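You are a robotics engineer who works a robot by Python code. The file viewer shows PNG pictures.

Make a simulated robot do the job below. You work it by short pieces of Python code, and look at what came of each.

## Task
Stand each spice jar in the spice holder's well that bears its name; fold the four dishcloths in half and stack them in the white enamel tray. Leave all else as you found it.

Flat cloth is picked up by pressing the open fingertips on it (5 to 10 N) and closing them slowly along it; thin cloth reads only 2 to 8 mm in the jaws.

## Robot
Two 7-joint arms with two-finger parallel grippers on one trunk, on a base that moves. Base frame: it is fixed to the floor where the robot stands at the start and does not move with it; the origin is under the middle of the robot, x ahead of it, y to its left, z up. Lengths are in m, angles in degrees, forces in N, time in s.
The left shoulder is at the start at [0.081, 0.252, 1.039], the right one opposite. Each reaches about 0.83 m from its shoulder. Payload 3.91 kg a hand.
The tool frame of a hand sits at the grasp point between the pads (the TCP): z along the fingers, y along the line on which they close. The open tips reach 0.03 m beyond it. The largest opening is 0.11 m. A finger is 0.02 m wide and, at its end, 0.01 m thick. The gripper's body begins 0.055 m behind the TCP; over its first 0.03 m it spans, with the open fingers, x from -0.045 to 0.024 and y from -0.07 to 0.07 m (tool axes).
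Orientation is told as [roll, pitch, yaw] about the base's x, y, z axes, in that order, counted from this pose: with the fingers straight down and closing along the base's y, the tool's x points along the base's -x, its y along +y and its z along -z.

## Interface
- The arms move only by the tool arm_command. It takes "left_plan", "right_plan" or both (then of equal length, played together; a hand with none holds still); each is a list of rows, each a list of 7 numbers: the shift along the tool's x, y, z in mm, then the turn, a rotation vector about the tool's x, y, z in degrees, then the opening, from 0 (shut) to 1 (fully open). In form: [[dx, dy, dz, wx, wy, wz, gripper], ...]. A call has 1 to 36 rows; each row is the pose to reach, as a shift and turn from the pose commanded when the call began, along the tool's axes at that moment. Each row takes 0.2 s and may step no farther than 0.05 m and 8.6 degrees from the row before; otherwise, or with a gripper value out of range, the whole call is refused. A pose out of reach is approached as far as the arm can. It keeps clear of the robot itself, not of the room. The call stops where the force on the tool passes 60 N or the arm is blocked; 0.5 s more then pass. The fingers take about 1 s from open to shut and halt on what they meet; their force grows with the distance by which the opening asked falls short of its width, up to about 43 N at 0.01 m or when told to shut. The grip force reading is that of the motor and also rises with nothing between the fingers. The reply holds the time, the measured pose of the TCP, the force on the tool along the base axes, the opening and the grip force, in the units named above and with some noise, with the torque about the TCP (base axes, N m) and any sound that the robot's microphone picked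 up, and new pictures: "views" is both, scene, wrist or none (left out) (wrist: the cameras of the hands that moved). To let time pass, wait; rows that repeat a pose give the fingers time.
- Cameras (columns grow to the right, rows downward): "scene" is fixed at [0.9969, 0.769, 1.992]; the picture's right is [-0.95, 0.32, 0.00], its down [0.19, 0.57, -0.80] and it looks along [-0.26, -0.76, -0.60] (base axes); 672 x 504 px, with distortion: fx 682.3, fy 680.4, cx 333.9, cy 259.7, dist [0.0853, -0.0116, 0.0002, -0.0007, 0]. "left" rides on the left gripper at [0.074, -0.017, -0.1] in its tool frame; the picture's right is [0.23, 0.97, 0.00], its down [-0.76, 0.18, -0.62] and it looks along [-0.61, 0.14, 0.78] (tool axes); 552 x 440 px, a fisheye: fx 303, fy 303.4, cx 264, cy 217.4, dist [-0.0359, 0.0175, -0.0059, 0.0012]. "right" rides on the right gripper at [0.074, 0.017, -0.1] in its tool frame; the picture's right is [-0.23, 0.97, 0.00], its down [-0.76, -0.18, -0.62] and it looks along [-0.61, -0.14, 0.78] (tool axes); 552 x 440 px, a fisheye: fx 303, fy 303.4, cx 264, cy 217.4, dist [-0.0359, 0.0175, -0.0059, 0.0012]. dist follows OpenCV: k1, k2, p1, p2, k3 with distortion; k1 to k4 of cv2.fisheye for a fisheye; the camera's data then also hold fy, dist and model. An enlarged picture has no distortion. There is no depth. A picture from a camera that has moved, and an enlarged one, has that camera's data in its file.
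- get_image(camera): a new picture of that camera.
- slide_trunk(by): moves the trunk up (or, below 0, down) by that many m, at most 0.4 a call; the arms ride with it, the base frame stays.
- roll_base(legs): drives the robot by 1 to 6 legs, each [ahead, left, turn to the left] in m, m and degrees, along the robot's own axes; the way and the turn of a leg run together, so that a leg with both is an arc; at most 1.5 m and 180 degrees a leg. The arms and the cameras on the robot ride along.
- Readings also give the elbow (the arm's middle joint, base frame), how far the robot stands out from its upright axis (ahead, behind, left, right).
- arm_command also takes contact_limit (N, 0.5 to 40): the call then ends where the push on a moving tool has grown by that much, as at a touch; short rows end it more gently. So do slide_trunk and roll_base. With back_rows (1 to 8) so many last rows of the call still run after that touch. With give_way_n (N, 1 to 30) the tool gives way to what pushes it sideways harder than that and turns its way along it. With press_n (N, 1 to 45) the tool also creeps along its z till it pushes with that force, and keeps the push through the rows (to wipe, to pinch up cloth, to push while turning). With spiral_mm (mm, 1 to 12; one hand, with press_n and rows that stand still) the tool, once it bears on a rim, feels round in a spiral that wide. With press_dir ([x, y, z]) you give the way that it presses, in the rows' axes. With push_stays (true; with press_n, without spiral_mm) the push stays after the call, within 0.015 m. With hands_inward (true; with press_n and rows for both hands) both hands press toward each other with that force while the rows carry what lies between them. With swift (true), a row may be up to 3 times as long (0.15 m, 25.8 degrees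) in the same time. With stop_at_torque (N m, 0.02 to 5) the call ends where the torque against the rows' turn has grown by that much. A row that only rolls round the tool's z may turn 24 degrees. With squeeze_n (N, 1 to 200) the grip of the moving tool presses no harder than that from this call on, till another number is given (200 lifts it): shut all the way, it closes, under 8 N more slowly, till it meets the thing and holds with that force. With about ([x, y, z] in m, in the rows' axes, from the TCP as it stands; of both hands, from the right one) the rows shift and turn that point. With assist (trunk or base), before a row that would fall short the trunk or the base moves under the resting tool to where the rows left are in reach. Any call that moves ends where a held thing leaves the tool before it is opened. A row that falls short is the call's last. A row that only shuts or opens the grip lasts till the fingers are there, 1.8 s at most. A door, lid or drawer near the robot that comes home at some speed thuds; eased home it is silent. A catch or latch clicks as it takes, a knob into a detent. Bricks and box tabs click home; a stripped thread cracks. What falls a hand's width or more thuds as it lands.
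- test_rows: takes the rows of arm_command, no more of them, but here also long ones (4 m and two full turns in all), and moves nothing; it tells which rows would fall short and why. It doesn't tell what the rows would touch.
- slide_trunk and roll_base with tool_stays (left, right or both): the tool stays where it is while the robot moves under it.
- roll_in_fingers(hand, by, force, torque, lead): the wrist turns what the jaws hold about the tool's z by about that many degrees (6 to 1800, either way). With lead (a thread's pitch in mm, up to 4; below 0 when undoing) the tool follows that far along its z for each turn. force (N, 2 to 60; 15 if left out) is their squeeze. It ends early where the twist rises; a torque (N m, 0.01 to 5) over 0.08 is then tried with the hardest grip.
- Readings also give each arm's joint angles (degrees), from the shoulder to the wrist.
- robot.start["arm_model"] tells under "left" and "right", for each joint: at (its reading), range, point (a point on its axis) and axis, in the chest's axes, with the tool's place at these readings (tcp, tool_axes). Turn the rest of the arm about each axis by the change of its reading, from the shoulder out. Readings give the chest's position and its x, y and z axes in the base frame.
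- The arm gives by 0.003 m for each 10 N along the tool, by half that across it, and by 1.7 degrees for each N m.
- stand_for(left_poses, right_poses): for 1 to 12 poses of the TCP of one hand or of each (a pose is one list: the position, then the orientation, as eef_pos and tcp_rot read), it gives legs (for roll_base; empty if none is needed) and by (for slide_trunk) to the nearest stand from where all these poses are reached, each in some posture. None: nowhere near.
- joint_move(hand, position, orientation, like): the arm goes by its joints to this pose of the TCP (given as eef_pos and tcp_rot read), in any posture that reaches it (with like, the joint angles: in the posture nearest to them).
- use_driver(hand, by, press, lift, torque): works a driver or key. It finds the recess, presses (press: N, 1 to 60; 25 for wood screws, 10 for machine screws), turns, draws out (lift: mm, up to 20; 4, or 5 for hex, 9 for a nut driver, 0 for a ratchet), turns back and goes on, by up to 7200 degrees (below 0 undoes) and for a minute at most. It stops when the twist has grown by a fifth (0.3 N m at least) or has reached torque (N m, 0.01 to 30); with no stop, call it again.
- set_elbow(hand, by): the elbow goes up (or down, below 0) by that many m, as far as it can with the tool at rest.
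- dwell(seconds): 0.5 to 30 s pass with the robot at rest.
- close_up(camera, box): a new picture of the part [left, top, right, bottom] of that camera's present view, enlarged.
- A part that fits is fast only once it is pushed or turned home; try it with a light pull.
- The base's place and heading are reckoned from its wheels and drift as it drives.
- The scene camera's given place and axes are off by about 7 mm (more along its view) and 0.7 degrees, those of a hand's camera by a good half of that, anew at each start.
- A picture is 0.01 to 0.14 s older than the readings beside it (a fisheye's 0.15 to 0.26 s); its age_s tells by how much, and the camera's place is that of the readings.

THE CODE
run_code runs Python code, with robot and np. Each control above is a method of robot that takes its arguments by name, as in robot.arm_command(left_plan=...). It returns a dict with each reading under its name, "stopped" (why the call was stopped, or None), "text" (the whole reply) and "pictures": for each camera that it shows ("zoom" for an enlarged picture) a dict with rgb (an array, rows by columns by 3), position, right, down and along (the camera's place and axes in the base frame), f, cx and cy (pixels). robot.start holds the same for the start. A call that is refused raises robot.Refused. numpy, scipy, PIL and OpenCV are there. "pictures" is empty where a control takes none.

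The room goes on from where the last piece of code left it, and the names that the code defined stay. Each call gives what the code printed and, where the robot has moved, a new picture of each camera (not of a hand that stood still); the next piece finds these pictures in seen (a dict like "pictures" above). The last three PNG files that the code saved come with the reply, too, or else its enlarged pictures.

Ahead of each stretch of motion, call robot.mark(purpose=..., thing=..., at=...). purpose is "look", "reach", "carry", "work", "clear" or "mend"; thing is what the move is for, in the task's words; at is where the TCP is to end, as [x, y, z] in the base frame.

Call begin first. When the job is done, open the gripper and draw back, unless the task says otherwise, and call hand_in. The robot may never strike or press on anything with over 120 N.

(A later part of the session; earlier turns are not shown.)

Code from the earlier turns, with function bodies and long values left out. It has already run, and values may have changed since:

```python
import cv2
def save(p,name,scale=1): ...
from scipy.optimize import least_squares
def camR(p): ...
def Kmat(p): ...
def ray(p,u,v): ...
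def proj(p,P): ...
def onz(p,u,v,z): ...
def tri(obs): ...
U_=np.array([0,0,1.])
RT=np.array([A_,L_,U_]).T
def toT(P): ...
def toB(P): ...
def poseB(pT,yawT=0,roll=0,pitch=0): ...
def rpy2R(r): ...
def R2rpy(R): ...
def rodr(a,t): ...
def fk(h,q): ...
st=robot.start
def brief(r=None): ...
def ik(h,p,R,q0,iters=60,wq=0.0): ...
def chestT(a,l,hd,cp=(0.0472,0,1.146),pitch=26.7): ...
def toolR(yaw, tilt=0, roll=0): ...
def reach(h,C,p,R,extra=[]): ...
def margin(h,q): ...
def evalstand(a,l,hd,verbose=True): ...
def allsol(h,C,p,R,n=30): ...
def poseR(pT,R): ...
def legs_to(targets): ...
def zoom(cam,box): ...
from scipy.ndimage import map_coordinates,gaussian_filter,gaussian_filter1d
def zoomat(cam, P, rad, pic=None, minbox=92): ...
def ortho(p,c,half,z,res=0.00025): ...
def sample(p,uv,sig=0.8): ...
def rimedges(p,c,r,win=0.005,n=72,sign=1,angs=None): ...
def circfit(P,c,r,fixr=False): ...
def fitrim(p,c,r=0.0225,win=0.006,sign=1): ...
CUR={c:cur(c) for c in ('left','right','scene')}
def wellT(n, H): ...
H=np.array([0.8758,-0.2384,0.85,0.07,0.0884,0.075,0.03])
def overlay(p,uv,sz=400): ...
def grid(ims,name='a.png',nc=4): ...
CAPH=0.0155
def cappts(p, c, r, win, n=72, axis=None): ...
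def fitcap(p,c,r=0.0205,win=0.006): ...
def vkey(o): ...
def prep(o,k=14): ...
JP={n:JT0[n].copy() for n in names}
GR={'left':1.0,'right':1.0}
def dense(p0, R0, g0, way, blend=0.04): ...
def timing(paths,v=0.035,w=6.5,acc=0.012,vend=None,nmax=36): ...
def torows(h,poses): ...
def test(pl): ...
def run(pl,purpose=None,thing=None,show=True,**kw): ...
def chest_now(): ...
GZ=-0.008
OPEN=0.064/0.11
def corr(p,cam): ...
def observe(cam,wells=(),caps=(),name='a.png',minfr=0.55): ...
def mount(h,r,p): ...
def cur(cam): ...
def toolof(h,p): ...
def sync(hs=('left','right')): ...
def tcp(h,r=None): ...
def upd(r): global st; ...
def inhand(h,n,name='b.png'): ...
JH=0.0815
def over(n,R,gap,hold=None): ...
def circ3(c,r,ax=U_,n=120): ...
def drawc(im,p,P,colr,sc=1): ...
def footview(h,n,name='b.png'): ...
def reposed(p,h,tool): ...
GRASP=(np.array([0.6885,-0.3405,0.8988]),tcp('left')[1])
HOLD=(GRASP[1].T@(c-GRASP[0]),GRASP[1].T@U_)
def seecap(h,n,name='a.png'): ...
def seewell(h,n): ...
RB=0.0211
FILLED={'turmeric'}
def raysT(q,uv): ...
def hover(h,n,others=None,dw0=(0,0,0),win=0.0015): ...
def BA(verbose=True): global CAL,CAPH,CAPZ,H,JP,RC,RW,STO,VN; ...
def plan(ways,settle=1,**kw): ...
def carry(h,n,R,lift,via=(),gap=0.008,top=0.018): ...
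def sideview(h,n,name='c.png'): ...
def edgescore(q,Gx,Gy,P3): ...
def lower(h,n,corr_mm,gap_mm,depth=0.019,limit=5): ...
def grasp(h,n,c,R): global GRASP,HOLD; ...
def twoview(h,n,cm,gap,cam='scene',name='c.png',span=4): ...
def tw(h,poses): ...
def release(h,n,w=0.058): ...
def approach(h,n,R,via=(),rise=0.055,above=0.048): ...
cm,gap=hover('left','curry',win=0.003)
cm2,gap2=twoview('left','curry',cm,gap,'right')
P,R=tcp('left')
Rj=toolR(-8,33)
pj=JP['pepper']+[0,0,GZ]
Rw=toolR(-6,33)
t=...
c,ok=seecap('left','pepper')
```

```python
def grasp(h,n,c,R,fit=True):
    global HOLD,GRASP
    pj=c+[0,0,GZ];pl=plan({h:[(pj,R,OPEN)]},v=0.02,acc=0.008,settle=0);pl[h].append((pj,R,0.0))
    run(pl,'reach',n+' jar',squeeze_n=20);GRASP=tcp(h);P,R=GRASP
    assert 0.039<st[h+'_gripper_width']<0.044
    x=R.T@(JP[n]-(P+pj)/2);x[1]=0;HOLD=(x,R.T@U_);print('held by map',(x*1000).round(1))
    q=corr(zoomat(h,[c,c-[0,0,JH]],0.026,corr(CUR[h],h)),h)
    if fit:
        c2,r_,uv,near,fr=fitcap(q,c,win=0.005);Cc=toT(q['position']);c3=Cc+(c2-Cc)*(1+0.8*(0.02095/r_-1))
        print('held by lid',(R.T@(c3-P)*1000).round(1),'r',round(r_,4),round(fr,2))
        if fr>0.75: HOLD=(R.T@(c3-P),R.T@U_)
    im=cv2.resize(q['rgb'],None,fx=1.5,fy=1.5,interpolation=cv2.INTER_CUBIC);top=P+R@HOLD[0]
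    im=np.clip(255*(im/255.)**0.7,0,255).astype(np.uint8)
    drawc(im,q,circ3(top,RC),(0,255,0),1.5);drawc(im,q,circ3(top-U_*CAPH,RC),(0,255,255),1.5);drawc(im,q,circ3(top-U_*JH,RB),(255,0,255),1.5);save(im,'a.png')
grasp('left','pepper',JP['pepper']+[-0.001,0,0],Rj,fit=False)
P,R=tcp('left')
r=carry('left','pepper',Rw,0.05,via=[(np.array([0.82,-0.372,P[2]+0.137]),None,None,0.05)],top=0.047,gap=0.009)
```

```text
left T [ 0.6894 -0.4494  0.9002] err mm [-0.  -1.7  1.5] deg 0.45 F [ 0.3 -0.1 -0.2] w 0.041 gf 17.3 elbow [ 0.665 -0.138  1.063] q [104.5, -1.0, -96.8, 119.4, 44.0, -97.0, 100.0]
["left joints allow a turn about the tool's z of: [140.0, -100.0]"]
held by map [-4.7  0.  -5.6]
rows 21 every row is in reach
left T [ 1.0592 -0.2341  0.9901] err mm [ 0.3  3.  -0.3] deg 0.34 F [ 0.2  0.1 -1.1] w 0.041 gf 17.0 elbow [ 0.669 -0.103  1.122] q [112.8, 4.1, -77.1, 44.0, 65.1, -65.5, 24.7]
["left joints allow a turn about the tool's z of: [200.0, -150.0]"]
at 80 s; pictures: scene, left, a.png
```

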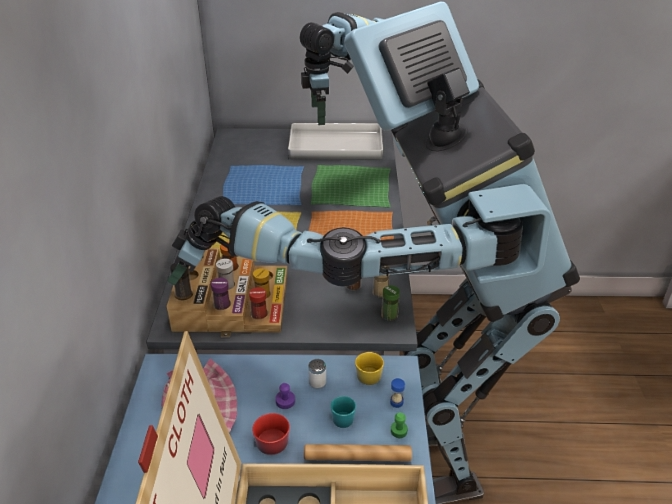

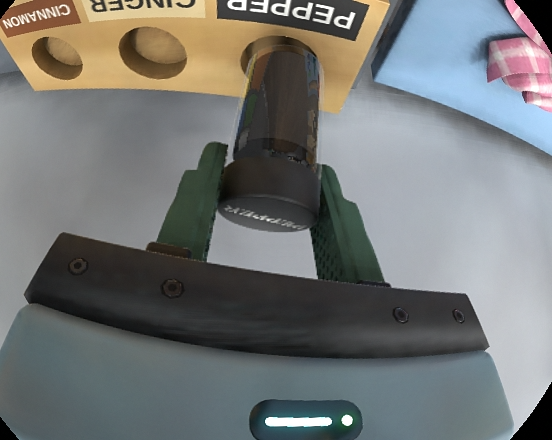

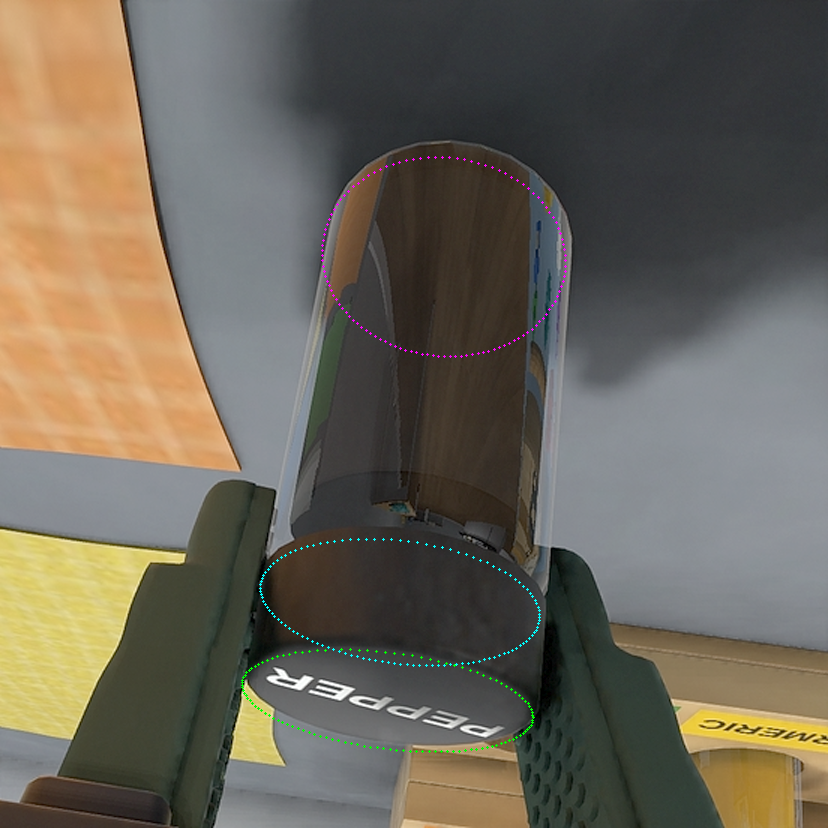

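```python
def fitheld(h,name='a.png'):
    global HOLD
    P,R=tcp(h);top=P+R@HOLD[0];ax=R@HOLD[1]
    q=corr(zoomat(h,[top,top-ax*JH],0.026,corr(CUR[h],h)),h);Cc=toT(q['position'])
    I=255*(q['rgb']/255.)**0.6;qq=dict(q);qq['rgb']=I
    def model(d,k):
        t=top+d;u=(Cc-t);u-=ax*(u@ax);D=np.linalg.norm(u);u/=D;v=np.cross(ax,u)
        arc=lambda c,r,a:c+r*(np.cos(np.radians(a))[:,None]*u+np.sin(np.radians(a))[:,None]*v)
        s=np.degrees(np.arccos(RB/D));hh=np.linspace(0.004,0.032,14)[:,None]
        return [arc(t,RC,np.linspace(125,235,20)),arc(t-ax*CAPH,RC,np.linspace(-55,55,20)),arc(t-ax*JH,RB,np.linspace(-65,65,20)),
                arc(t-ax*JH,RB+0.0002,np.array([s]))+hh*ax,arc(t-ax*JH,RB+0.0002,np.array([-s]))+hh*ax][k]
    d=np.zeros(3)
    for w in (12,6,3,2):
        meas=[]
        for k in range(5):
            uv=proj(q,toB(model(d,k)));t=np.gradient(uv,axis=0);t/=np.linalg.norm(t,axis=1)[:,None];nr=np.c_[-t[:,1],t[:,0]]
            o=np.arange(-w-1,w+1.01,0.25);S=sample(qq,(uv[:,None]+o[None,:,None]*nr[:,None]).reshape(-1,2)).reshape(len(uv),len(o),3)
            g=np.nan_to_num(np.linalg.norm(np.gradient(S,axis=1),axis=2));g=g*np.exp(-0.5*(o/(1.2*w))**2)
            if w>=6: g=gaussian_filter1d(g,3,axis=0)
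            meas.append((uv+o[g.argmax(1)][:,None]*nr,nr))
        f=lambda d:np.concatenate([((proj(q,toB(model(d,k)))-m[0])*m[1]).sum(1) for k,m in enumerate(meas)])
        s=least_squares(f,d,x_scale=0.001,loss='cauchy',f_scale=max(0.7,w/4));d=s.x
    HOLD=(R.T@(top+d-P),HOLD[1]);print('held fit shift mm',(d*1000).round(1),'in tool',(HOLD[0]*1000).round(1),'inliers',round(np.mean(np.abs(s.fun)<1.2),2))
    im=cv2.resize(I.astype(np.uint8),None,fx=1.5,fy=1.5,interpolation=cv2.INTER_CUBIC)
    for k in range(5): drawc(im,q,model(d,k),(0,255,0),1.5)
    save(im,name)
fitheld('left')
cm,gap=hover('left','pepper',win=0.002)
cm2,gap2=twoview('left','pepper',cm,gap,'scene')
```

```text
held fit shift mm [-2.1  0.2 -0.7] in tool [-2.5  0.  -6.2] inliers 0.76
  cinnamon [-0.6  0.2] 0.022 0.99
  ginger [-0.5 -0.1] 0.022 1.0
  holder offset mm [-0.2 -0.3 -0.4] lid moved mm [ 0.2 -0. ] 0.0209 0.78
  model foot-well [-1.4  3.3  8.4]  seen: well [ 0.3 -0. ] 1.0 foot [-0.1  0.5] 0.71  => foot-well [-1.8  3.8  8.4]
  scene well off [ 0.  -0.1] dz -1.0 score [ 8.   7.9  7.6  7.7  7.7 10.4  9.5  6.6  5.5  4.6  7.6  8.   7.   6.5] => foot-well [-1.   3.8  7.4]
at 80 s; pictures: a.png, b.png, c.png
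```

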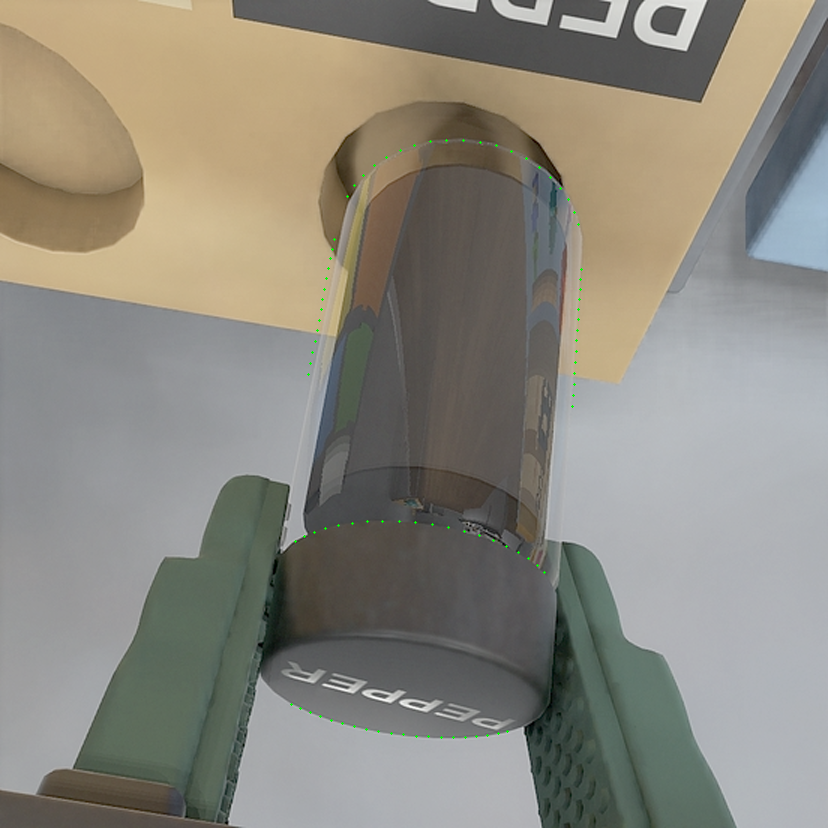

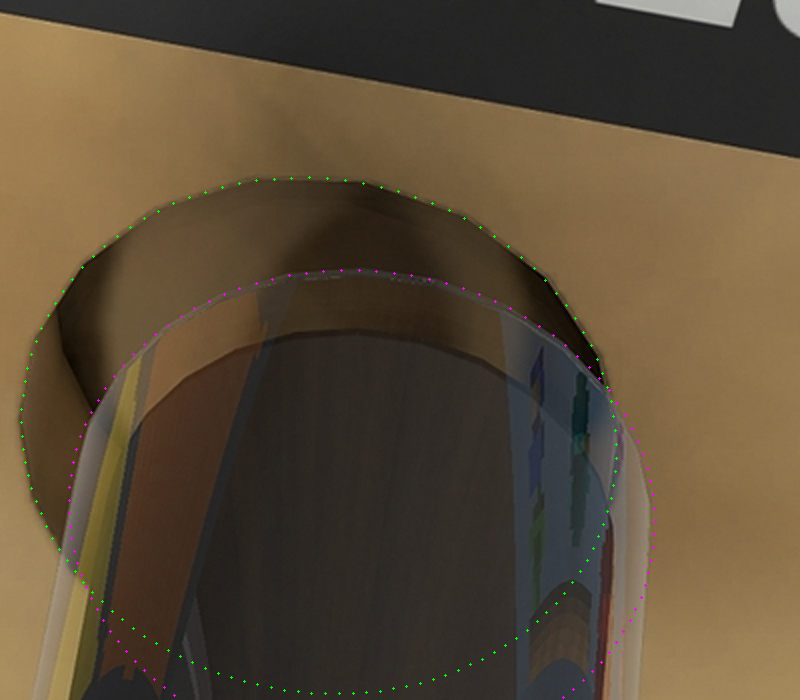

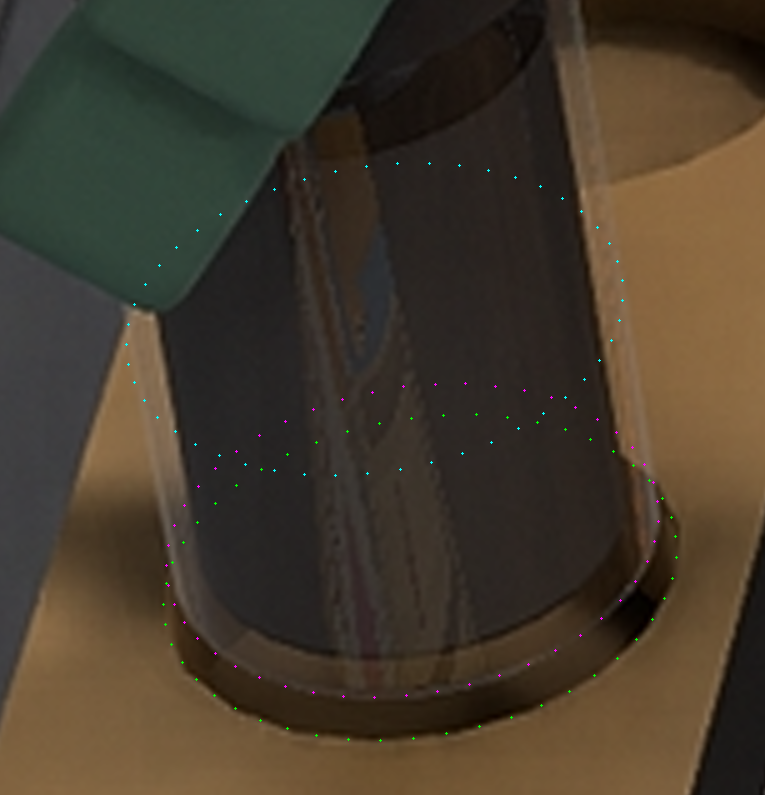

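```python
r=lower('left','pepper',(1.1,-3.7),7.5)
```

```text
STOPPED stopped in row 6 (left hand): the force on the tool changed by as much as was asked; the commanded pose now lies on the row's line, as far along as the tool got
stopped in row 6 (left hand): the force on the tool changed by as much as was asked; the commanded pose now lies on the row's line, as far along as the tool got F [-0.3 -0.9  0.9] sunk mm 14.1 rise over grasp 68.3
at 82 s; pictures: scene, left
```

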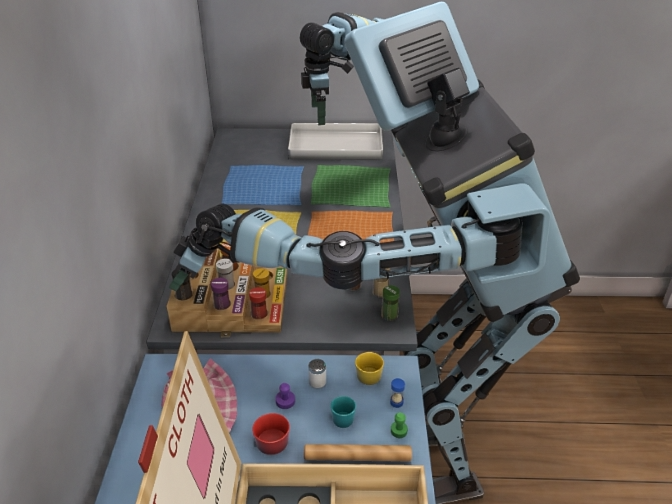

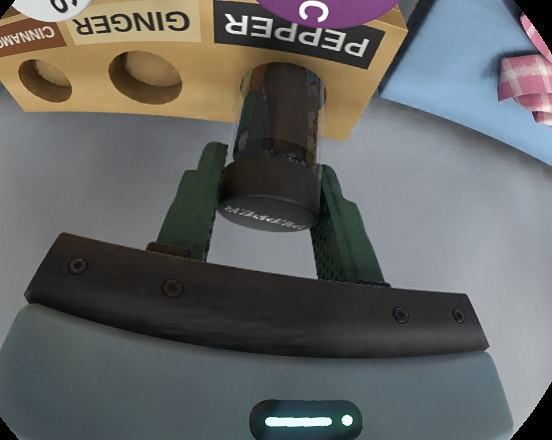

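```python
FILLED.add('pepper')
P,R=tcp('left');PARK=(np.array([0.73,-0.07,1.06]),toolR(-25,5))
print(tw('left',[(P+[-0.01,0,0.06],R),PARK]))
Rc=toolR(33,27);pj=JP['cinnamon']+[0,0,GZ];Rw=toolR(18,27)
print(tw('right',[(pj+[0,0,0.05],Rc),(pj,Rc),(pj+[0,0,0.05],Rc),(np.array([0.80,-0.385,1.04]),Rc),(wellT('cinnamon',H)+[0,0,0.135],Rw),(wellT('cinnamon',H)+[0.005,0,0.055],Rw)]))
C=chest_now()
for q,el in allsol('right',C,pj+[0,0,0.05],Rc,40): print(q.round(),el.round(2))
print(st['right_joint angles'],toT(st['right_elbow']))
```

```text
every row is in reach
right hand would fall short: row 1, 2, 3, 4, 5, 6 (row 1: joint 4 at its end (1 is at the shoulder); short by 0.251 m and 20.0 degrees; another posture of the arm reaches the last pose; with assist the robot looks for a place from which the rows are in reach)
[ 151.    6. -119.  141.   65.  -59.  121.] [ 0.71 -0.61  1.32]
[ 100.   16.  -83.  141. -126.  107.  -87.] [ 0.76 -0.66  1.05]
[ 113.   16.  -93.  141. -121.   96.  -79.] [ 0.77 -0.66  1.12]
[ 142.   10. -112.  141.   65.  -69.  115.] [ 0.74 -0.63  1.27]
[ 102.   16.  -84.  141.   55. -106.   94.] [ 0.76 -0.66  1.06]
[ 167.   -4. -127.  141. -117.   41.  -48.] [ 0.65 -0.57  1.38]
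[  92.   15.  -77.  141.   50. -114.   88.] [ 0.74 -0.66  1.01]
[ 110.   16.  -90.  141. -122.   98.  -80.] [ 0.77 -0.66  1.1 ]
[ 169.   -6. -128.  141.   62.  -39.  134.] [ 0.64 -0.56  1.39]
[  92.   15.  -78.  141.   50. -114.   88.] [ 0.74 -0.66  1.01]
[ 135.   13. -108.  141.   64.  -76.  112.] [ 0.76 -0.64  1.23]
[34.6, 114.7, 14.7, 115.1, 122.4, -98.8, 29.3] [ 0.4983 -0.9513  1.2868]
at 82 s; pictures: scene
```

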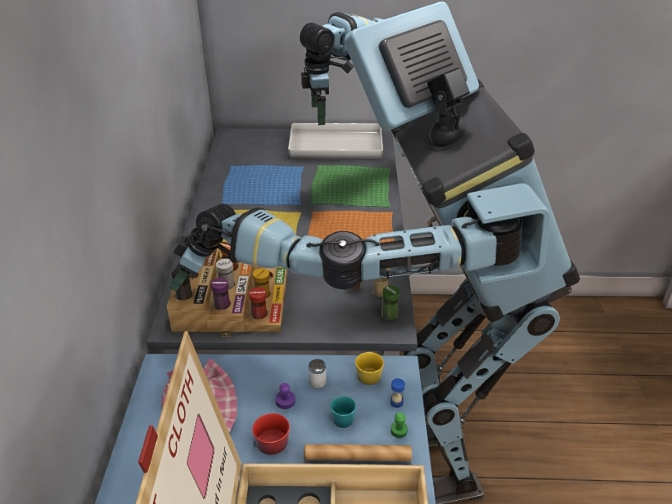

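```python
seedR=np.array([112,16,-90,130,60,-96,98.])
def ikT(h,p,R,q0):
    cp,cR=chest_now();q,e=ik(h,cR.T@(np.array(p)-cp),cR.T@R,q0);pts=fk(h,q)[2]@cR.T+cp;return q,e,pts
for n,tilt,yaws in [('cinnamon',21,(20,35,50)),('ginger',29,(30,45,90,100,110,120)),('basil',5,(30,50))]:
    pj=JP[n]+[0,0,GZ]
    for y in yaws:
        o=[ikT('right',pj+[0,0,dz],toolR(y,tilt),seedR) for dz in (0,0.05)]
        print(n,y,[(q.round().astype(int).tolist(),round(e,3)) for q,e,_ in o],'wrist',o[1][2][5].round(3))
    for dz in (0.06,0.13):
        q,e,_=ikT('right',wellT(n,H)+[0,0,dz],toolR(25,tilt),seedR);print('  well',dz,q.round(),round(e,3))
q1,e,_=ikT('right',JP['cinnamon']+[0.015,0,0.085],toolR(33,21),seedR);print(q1.round(),e)
q0=np.array(st['right_joint angles']);cp,cR=chest_now()
for t in np.linspace(0,1,7):
    p,R,pts,_=fk('right',q0+(q1-q0)*t);print((cp+cR@p).round(3),(cp+cR@pts[3]).round(3),(cR@R)[:,2].round(2))
```

```text
cinnamon 20 [([106, 14, -96, 135, 57, -99, 110], np.float64(0.0)), ([110, 13, -88, 136, 66, -103, 110], np.float64(0.0))] wrist [ 0.579 -0.401  1.126]
cinnamon 35 [([107, 18, -96, 137, 56, -92, 95], np.float64(0.0)), ([111, 17, -89, 138, 65, -95, 95], np.float64(0.0))] wrist [ 0.587 -0.416  1.126]
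cinnamon 50 [([108, 21, -97, 138, 56, -85, 79], np.float64(0.0)), ([113, 21, -90, 139, 66, -88, 79], np.float64(0.0))] wrist [ 0.599 -0.429  1.126]
  well 0.06 [115.  10. -85.  47.  78. -73.  23.] 0.0
  well 0.13 [121.   9. -82.  44.  79. -79.  21.] 0.0
ginger 30 [([105, 0, -102, 140, 48, -106, 118], np.float64(0.0)), ([110, -1, -93, 142, 59, -108, 119], np.float64(0.0))] wrist [ 0.491 -0.396  1.115]
ginger 45 [([106, 5, -103, 143, 45, -97, 103], np.float64(0.0)), ([110, 3, -92, 143, 57, -101, 102], np.float64(0.006))] wrist [ 0.507 -0.407  1.116]
ginger 90 [([109, 20, -102, 142, 52, -66, 50], np.float64(0.0)), ([111, 19, -92, 143, 64, -72, 47], np.float64(0.005))] wrist [ 0.574 -0.437  1.116]
ginger 100 [([111, 21, -103, 140, 58, -60, 36], np.float64(0.0)), ([114, 22, -94, 142, 69, -64, 35], np.float64(0.0))] wrist [ 0.587 -0.441  1.115]
ginger 110 [([113, 22, -104, 138, 66, -55, 22], np.float64(0.0)), ([115, 23, -94, 140, 76, -60, 21], np.float64(0.0))] wrist [ 0.602 -0.437  1.115]
ginger 120 [([114, 22, -104, 135, 75, -52, 6], np.float64(0.0)), ([116, 23, -95, 137, 83, -58, 6], np.float64(0.0))] wrist [ 0.617 -0.43   1.115]
  well 0.06 [114.   1. -85.  41.  71. -65.  28.] 0.0
  well 0.13 [120.  -0. -82.  38.  74. -71.  26.] 0.0
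basil 30 [([103, -10, -92, 113, 73, -97, 103], np.float64(0.0)), ([108, -11, -86, 114, 79, -100, 104], np.float64(0.0))] wrist [ 0.537 -0.269  1.138]
basil 50 [([106, -9, -93, 114, 75, -93, 83], np.float64(0.0)), ([110, -10, -87, 114, 81, -96, 84], np.float64(0.0))] wrist [ 0.541 -0.273  1.138]
  well 0.06 [111.  21. -89.  87.  81. -86.  52.] 0.0
  well 0.13 [116.  21. -85.  88.  85. -92.  52.] 0.0
[116.  18. -83. 136.  73. -97.  94.] 9.530837581753345e-05
[ 0.746 -0.776  1.16 ] [ 0.499 -0.949  1.288] [-0.  0. -1.]
[ 0.75  -0.784  1.088] [ 0.506 -0.979  1.196] [-0.01  0.15 -0.99]
[ 0.763 -0.729  1.026] [ 0.549 -0.97   1.112] [-0.04  0.26 -0.97]
[ 0.768 -0.633  0.995] [ 0.616 -0.927  1.059] [-0.05  0.3  -0.95]
[ 0.752 -0.526  0.991] [ 0.689 -0.855  1.048] [-0.01  0.29 -0.96]
[ 0.71  -0.435  0.996] [ 0.745 -0.766  1.078] [ 0.1   0.24 -0.97]
[ 0.658 -0.377  0.992] [ 0.769 -0.671  1.137] [ 0.3   0.2  -0.93]
at 82 s; pictures: none, as the robot has not moved
```

```python
release('left','pepper')
P,R=tcp('left')
pl=plan({'left':[(P+[-0.008,0,0.07],R,GR['left'],0.025),(*PARK,GR['left'])]},settle=0)
PR=tcp('right');n_=len(pl['left']);pl['right']=[(*PR,1+(OPEN-1)*min(1,(i+1)/n_)) for i in range(n_)]
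r=run(pl,'clear','pepper jar')
Rj=toolR(25,21);tgt=JP['cinnamon']+[0.004,0,0.07]
q1,e,_=ikT('right',tgt,Rj,seedR)
robot.mark(purpose='reach',thing='cinnamon jar',at=[float(x) for x in toB(tgt)])
r=upd(robot.joint_move(hand='right',position=[float(x) for x in toB(tgt)],orientation=[float(x) for x in R2rpy(RT@Rj)],like=[float(x) for x in q1]))
brief();print(toT(st['right_elbow']))
c,ok=seecap('right','cinnamon')
```

```text
left T [ 0.7293 -0.0672  1.0601] err mm [-0.7  2.8  0.1] deg 0.12 F [ 0.2  0.5 -0.3] w 0.0579 gf 0.1 elbow [0.498 0.134 1.144] q [116.0, 56.1, -68.9, 113.4, 96.3, -104.3, 22.2]
right T [ 0.7454 -0.7729  1.1605] err mm [-0.7  2.4  0.2] deg 0.19 F [ 0.  -0.3  0.1] w 0.0641 gf 0.2 elbow [ 0.5   -0.949  1.289] q [34.6, 114.8, 14.8, 115.1, 122.6, -98.8, 29.3]
["left joints allow a turn about the tool's z of: [190.0, -150.0]", "right joints allow a turn about the tool's z of: [160.0, -210.0]"]
t 90.4 stopped None
left T [ 0.7313 -0.0697  1.0606] rot [-0.2, -4.9, -44.3] F [-0.1, 0.1, -0.4] w 0.0579 gf 0.1 q [115.8, 56.0, -69.0, 113.2, 96.1, -104.3, 22.2]
right T [ 0.648  -0.3768  0.9758] rot [0.1, -20.9, 6.1] F [0.7, -0.6, -0.2] w 0.0641 gf 0.0 q [114.2, 15.1, -84.9, 136.7, 71.3, -100.3, 104.3]
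base [0.1686, -0.5037, -8.3] [ 0.3234 -0.4214] chest [0.2168, -0.511, 1.1484] [0.8846, -0.1303, -0.4477]
[ 0.7699 -0.6538  1.1285]
cinnamon lid off map mm [-2.5  3.5] 0.0206 0.85
at 90 s; pictures: scene, right, left, a.png
```

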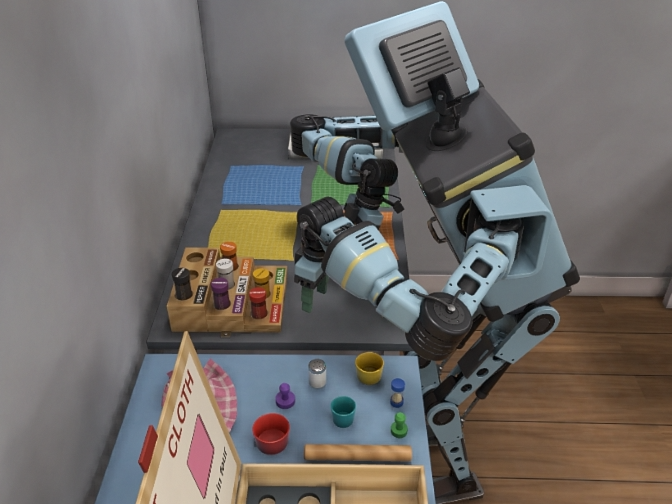

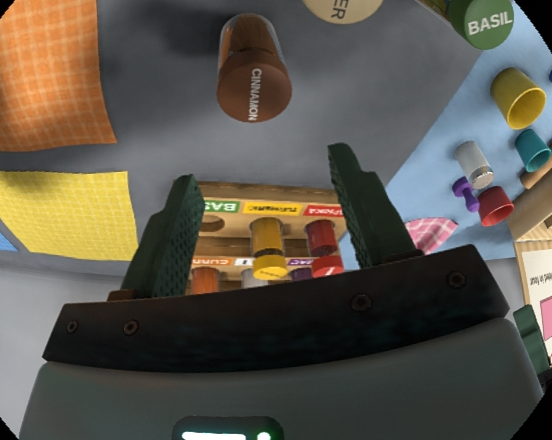

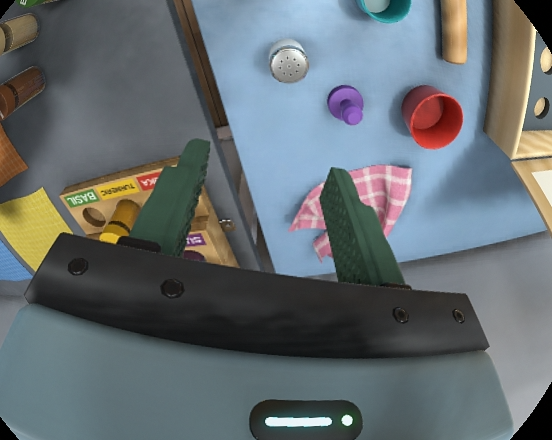

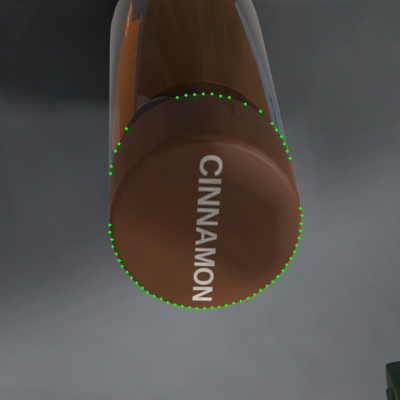

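```python
grasp('right','cinnamon',(JP['cinnamon']+c)/2,Rj)
fitheld('right')
P,R=tcp('right');Rw=toolR(20,21)
r=carry('right','cinnamon',Rw,0.045,via=[(np.array([0.81,-0.385,P[2]+0.137]),None,None,0.06)],top=0.047,gap=0.009)
fitheld('right')
cm,gap=hover('right','cinnamon',win=0.002)
cm2,gap2=twoview('right','cinnamon',cm,gap,'scene')
```

```text
right T [ 0.6398 -0.3767  0.8976] err mm [-1.8 -1.2 -1. ] deg 0.31 F [-0.4  0.2  0.5] w 0.0415 gf 17.4 elbow [ 0.766 -0.651  1.096] q [109.9, 14.7, -98.7, 136.2, 58.0, -94.2, 107.8]
["right joints allow a turn about the tool's z of: [80.0, -280.0]"]
held by map [-4.4  0.  -7.4]
held by lid [-3.1  1.5 -7.4] r 0.0205 0.58
held fit shift mm [-1.6  1.1 -0.6] in tool [-3.3  1.7 -7.2] inliers 0.77
rows 21 every row is in reach
right T [ 1.0622 -0.3902  0.9919] err mm [2.  0.6 2.2] deg 0.58 F [-0.1  0.2 -1.5] w 0.0415 gf 16.5 elbow [ 0.766 -0.621  1.144] q [116.9, 9.4, -83.6, 46.4, 75.8, -75.9, 27.9]
["right joints allow a turn about the tool's z of: [140.0, -200.0]"]
held fit shift mm [-0.  0. -0.] in tool [-3.2  1.7 -7.2] inliers 0.82
  ginger [-0.1  1. ] 0.022 0.99
  holder offset mm [ 0.1  1.2 -0.3] lid moved mm [0.2 0. ] 0.0211 0.78
  model foot-well [ 2.5 -0.3 11.5]  seen: well [0.  0.1] 0.98 foot [ 0.  -0.2] 0.96  => foot-well [ 2.4 -0.6 11.5]
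  scene well off [-0. -0.] dz -1.0 score [ 6.6  6.5  7.1  7.9  8.7 11.6 10.9  9.2  6.7  5.9  5.8  6.5  7.   6.8] => foot-well [ 3.  -0.5 10.5]
at 98 s; pictures: scene, right, a.png, b.png, c.png
```

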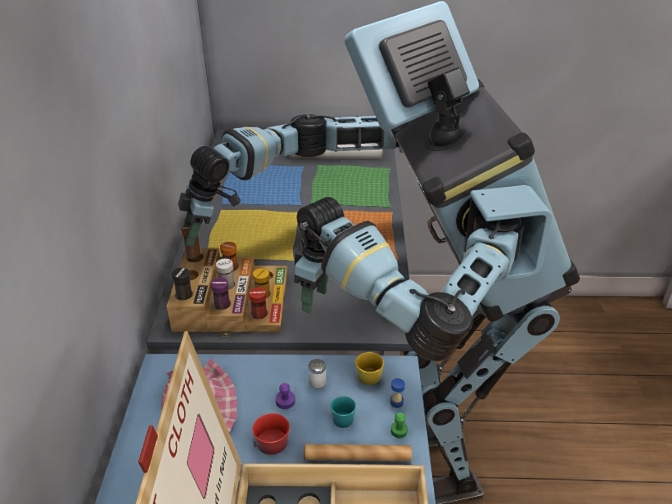

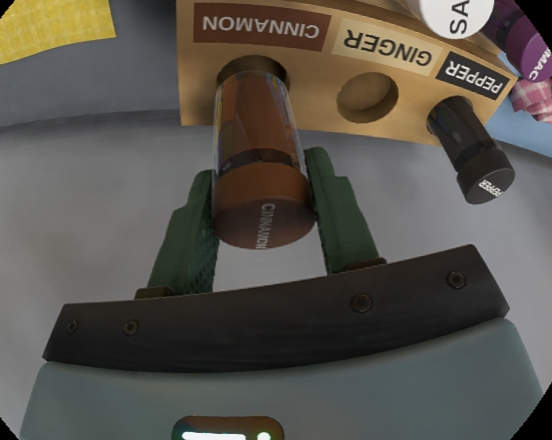

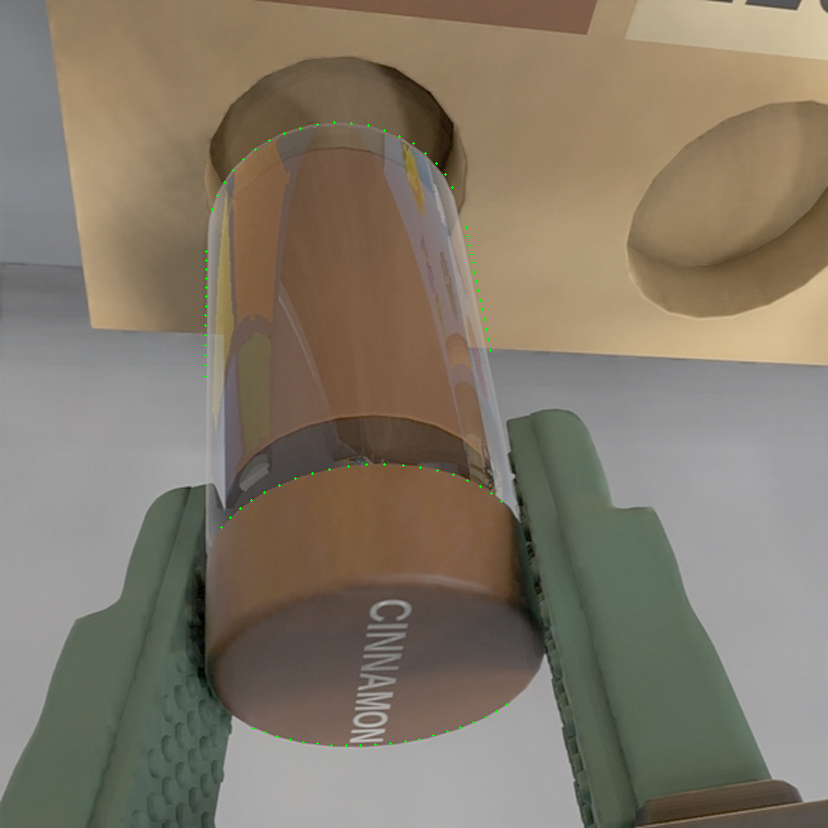

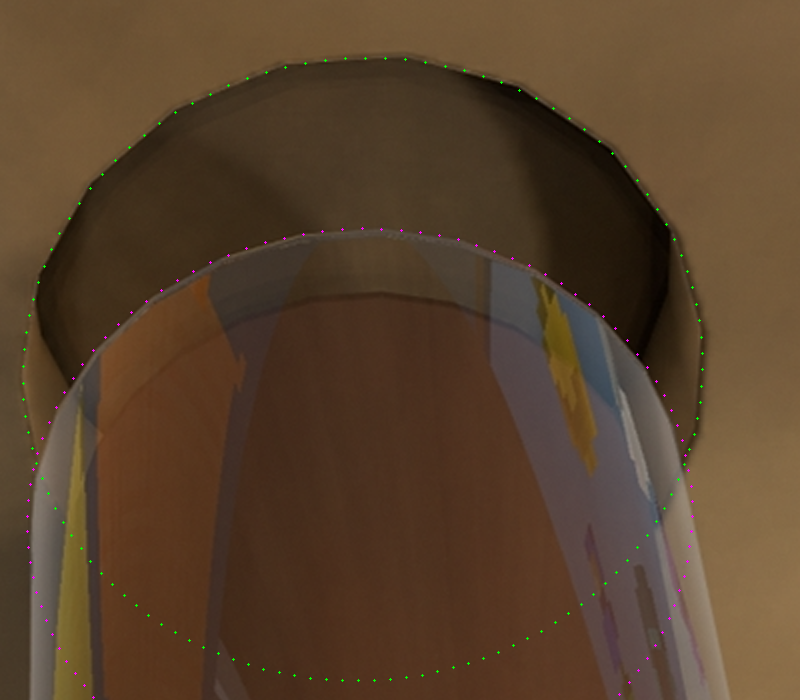

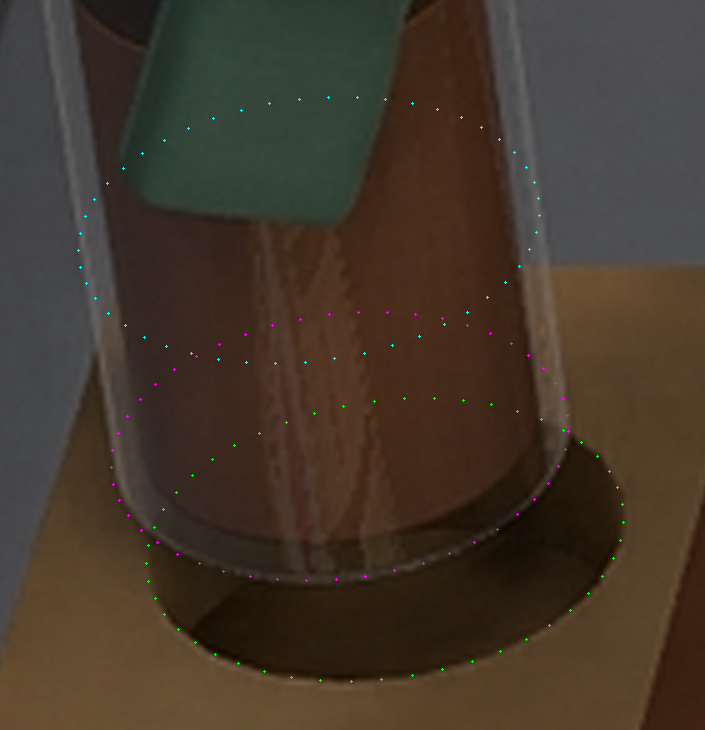

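```python
r=lower('right','cinnamon',cm2,gap2)
```

```text
STOPPED stopped in row 6 (right hand): the force on the tool changed by as much as was asked; the commanded pose now lies on the row's line, as far along as the tool got
stopped in row 6 (right hand): the force on the tool changed by as much as was asked; the commanded pose now lies on the row's line, as far along as the tool got F [-0.5  0.   1.1] sunk mm 15.1 rise over grasp 68.7
at 100 s; pictures: scene, right
```

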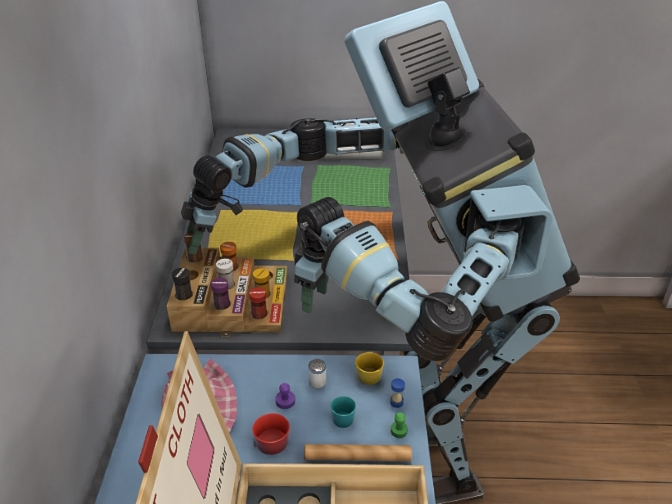

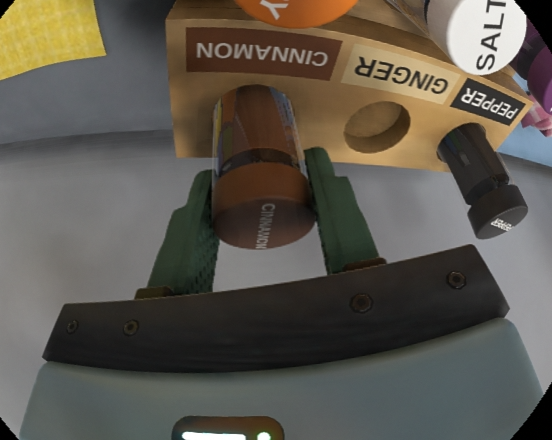

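```python
FILLED.add('cinnamon')
P,R=tcp('right');pj=JP['ginger']+[0,0,GZ];Rj=toolR(112,28);Rw=toolR(24,28)
t=tw('right',[(P+[0,0,0.07],R),(pj+[0,0,0.05],Rj),(pj,Rj),(pj+[0,0,0.04],Rj),(np.array([0.80,-0.33,1.04]),toolR(60,28)),(wellT('ginger',H)+[0,0,0.135],Rw),(wellT('ginger',H)+[0.004,0.002,0.09],Rw),(wellT('ginger',H)+[0.004,0.002,0.055],Rw)]);print(t)
assert 'every row' in t
release('right','cinnamon')
r=approach('right','ginger',Rj,above=0.05)
c,ok=seecap('right','ginger')
```

```text
every row is in reach
rows 20 every row is in reach
right T [ 0.571  -0.3488  0.9512] err mm [0.2 1.3 2.6] deg 0.6 F [ 0.1 -0.6  0.2] w 0.0641 gf 0.0 elbow [ 0.762 -0.695  1.078] q [105.2, 21.9, -85.1, 138.6, 76.5, -71.4, 15.5]
["right joints allow a turn about the tool's z of: [160.0, -190.0]"]
ginger lid off map mm [-1.7 -2.6] 0.0207 0.9
at 105 s; pictures: scene, right, a.png
```

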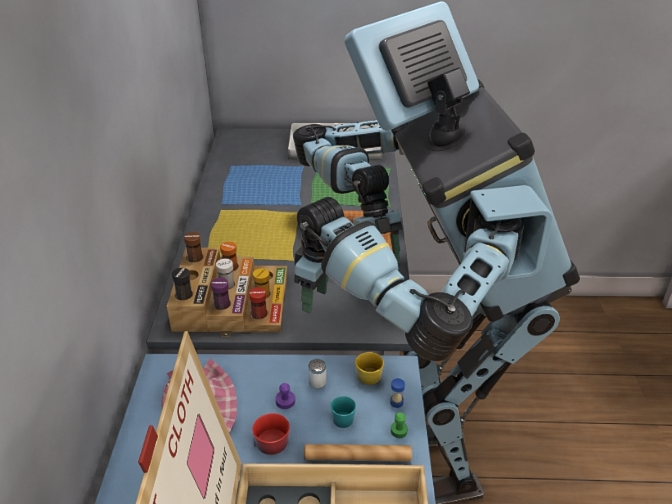

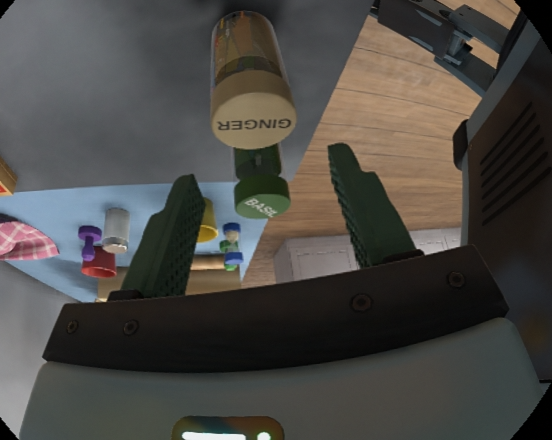

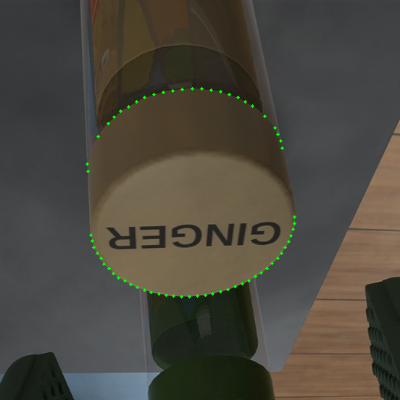

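```python
def holdy(h):
    global HOLD
    if h=='right': HOLD=(np.array([HOLD[0][0],0.0016,HOLD[0][2]]),HOLD[1])
grasp('right','ginger',(JP['ginger']+c)/2,Rj,fit=False);holdy('right')
fitheld('right')
P,R=tcp('right')
r=carry('right','ginger',Rw,0.04,via=[(np.array([0.80,-0.33,P[2]+0.137]),toolR(60,28),None,0.06)],top=0.047,gap=0.009)
fitheld('right')
cm,gap=hover('right','ginger',win=0.003,dw0=(0,0.001,0))
ps=sideview('right','ginger')
```

```text
right T [ 0.5711 -0.3516  0.8991] err mm [ 1.1 -0.2  0.4] deg 0.41 F [-0.2  0.5  0.5] w 0.0415 gf 16.8 elbow [ 0.752 -0.707  1.047] q [99.7, 23.5, -92.2, 137.2, 67.1, -67.6, 12.7]
["right joints allow a turn about the tool's z of: [180.0, -320.0]"]
held by map [-4.7  0.  -6.3]
held fit shift mm [ 0.4 -2.7  0.4] in tool [-2.6  2.2 -7.9] inliers 0.64
rows 24 every row is in reach
right T [ 1.0628 -0.3108  0.9912] err mm [0.2 3.5 1.8] deg 0.58 F [ 0.6 -1.1 -1.5] w 0.0415 gf 17.0 elbow [ 0.754 -0.558  1.136] q [115.1, -1.8, -79.4, 36.4, 68.3, -69.5, 25.6]
["right joints allow a turn about the tool's z of: [150.0, -200.0]"]
held fit shift mm [-0.  -0.3  0.1] in tool [-2.4  2.  -8. ] inliers 0.78
  holder offset mm [0. 1. 0.] lid moved mm [ 0.3 -0.1] 0.021 0.72
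  model foot-well [ 0.8  2.  10.8]  seen: well [-0.8 -0.7] 0.98 foot [-0.1  0.5] 0.96  => foot-well [ 1.5  3.2 10.8]
at 113 s; pictures: scene, right, a.png, b.png, c.png
```

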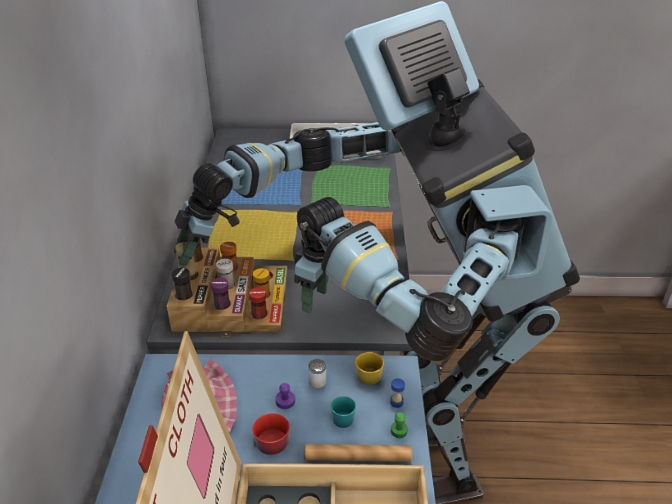

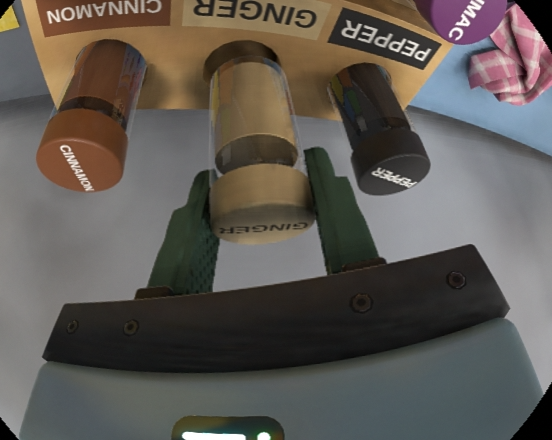

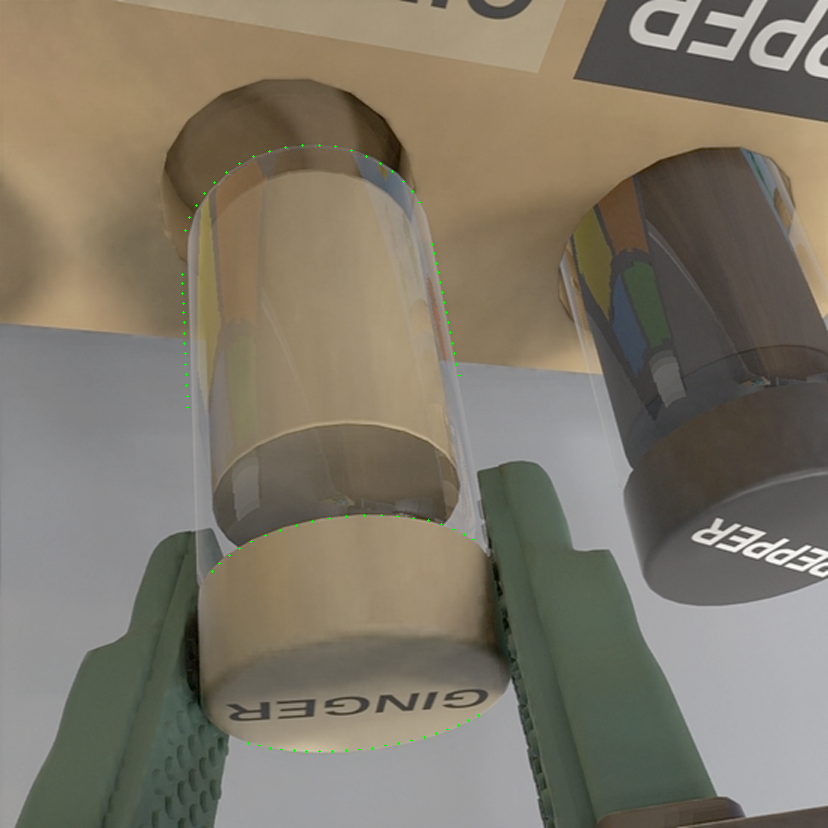

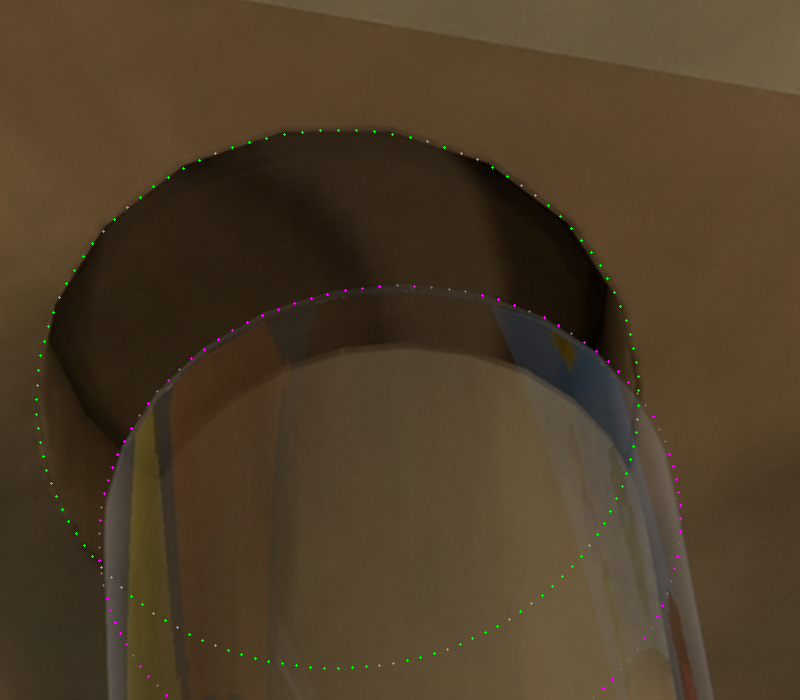

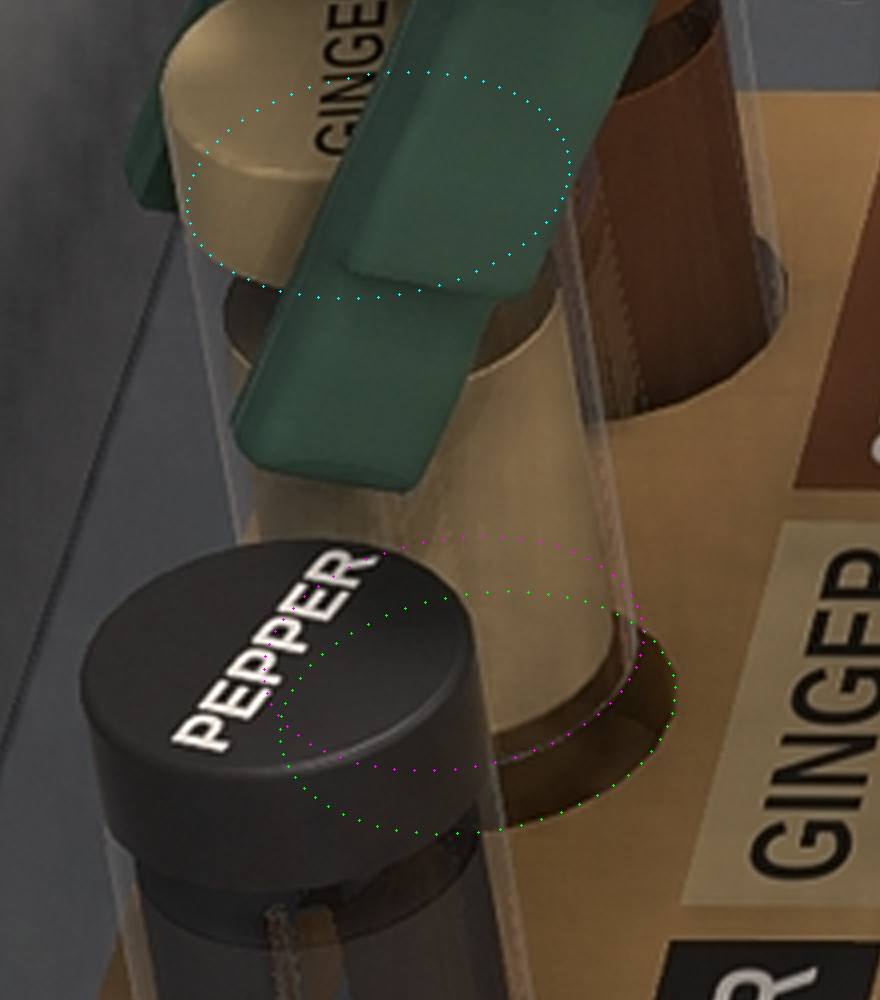

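```python
r=lower('right','ginger',(-1.6,-3.2),10.6)
```

```text
STOPPED stopped in row 6 (right hand): the force on the tool changed by as much as was asked; the commanded pose now lies on the row's line, as far along as the tool got
stopped in row 6 (right hand): the force on the tool changed by as much as was asked; the commanded pose now lies on the row's line, as far along as the tool got F [0.4 0.1 0.2] sunk mm 14.2 rise over grasp 67.3
at 115 s; pictures: scene, right
```

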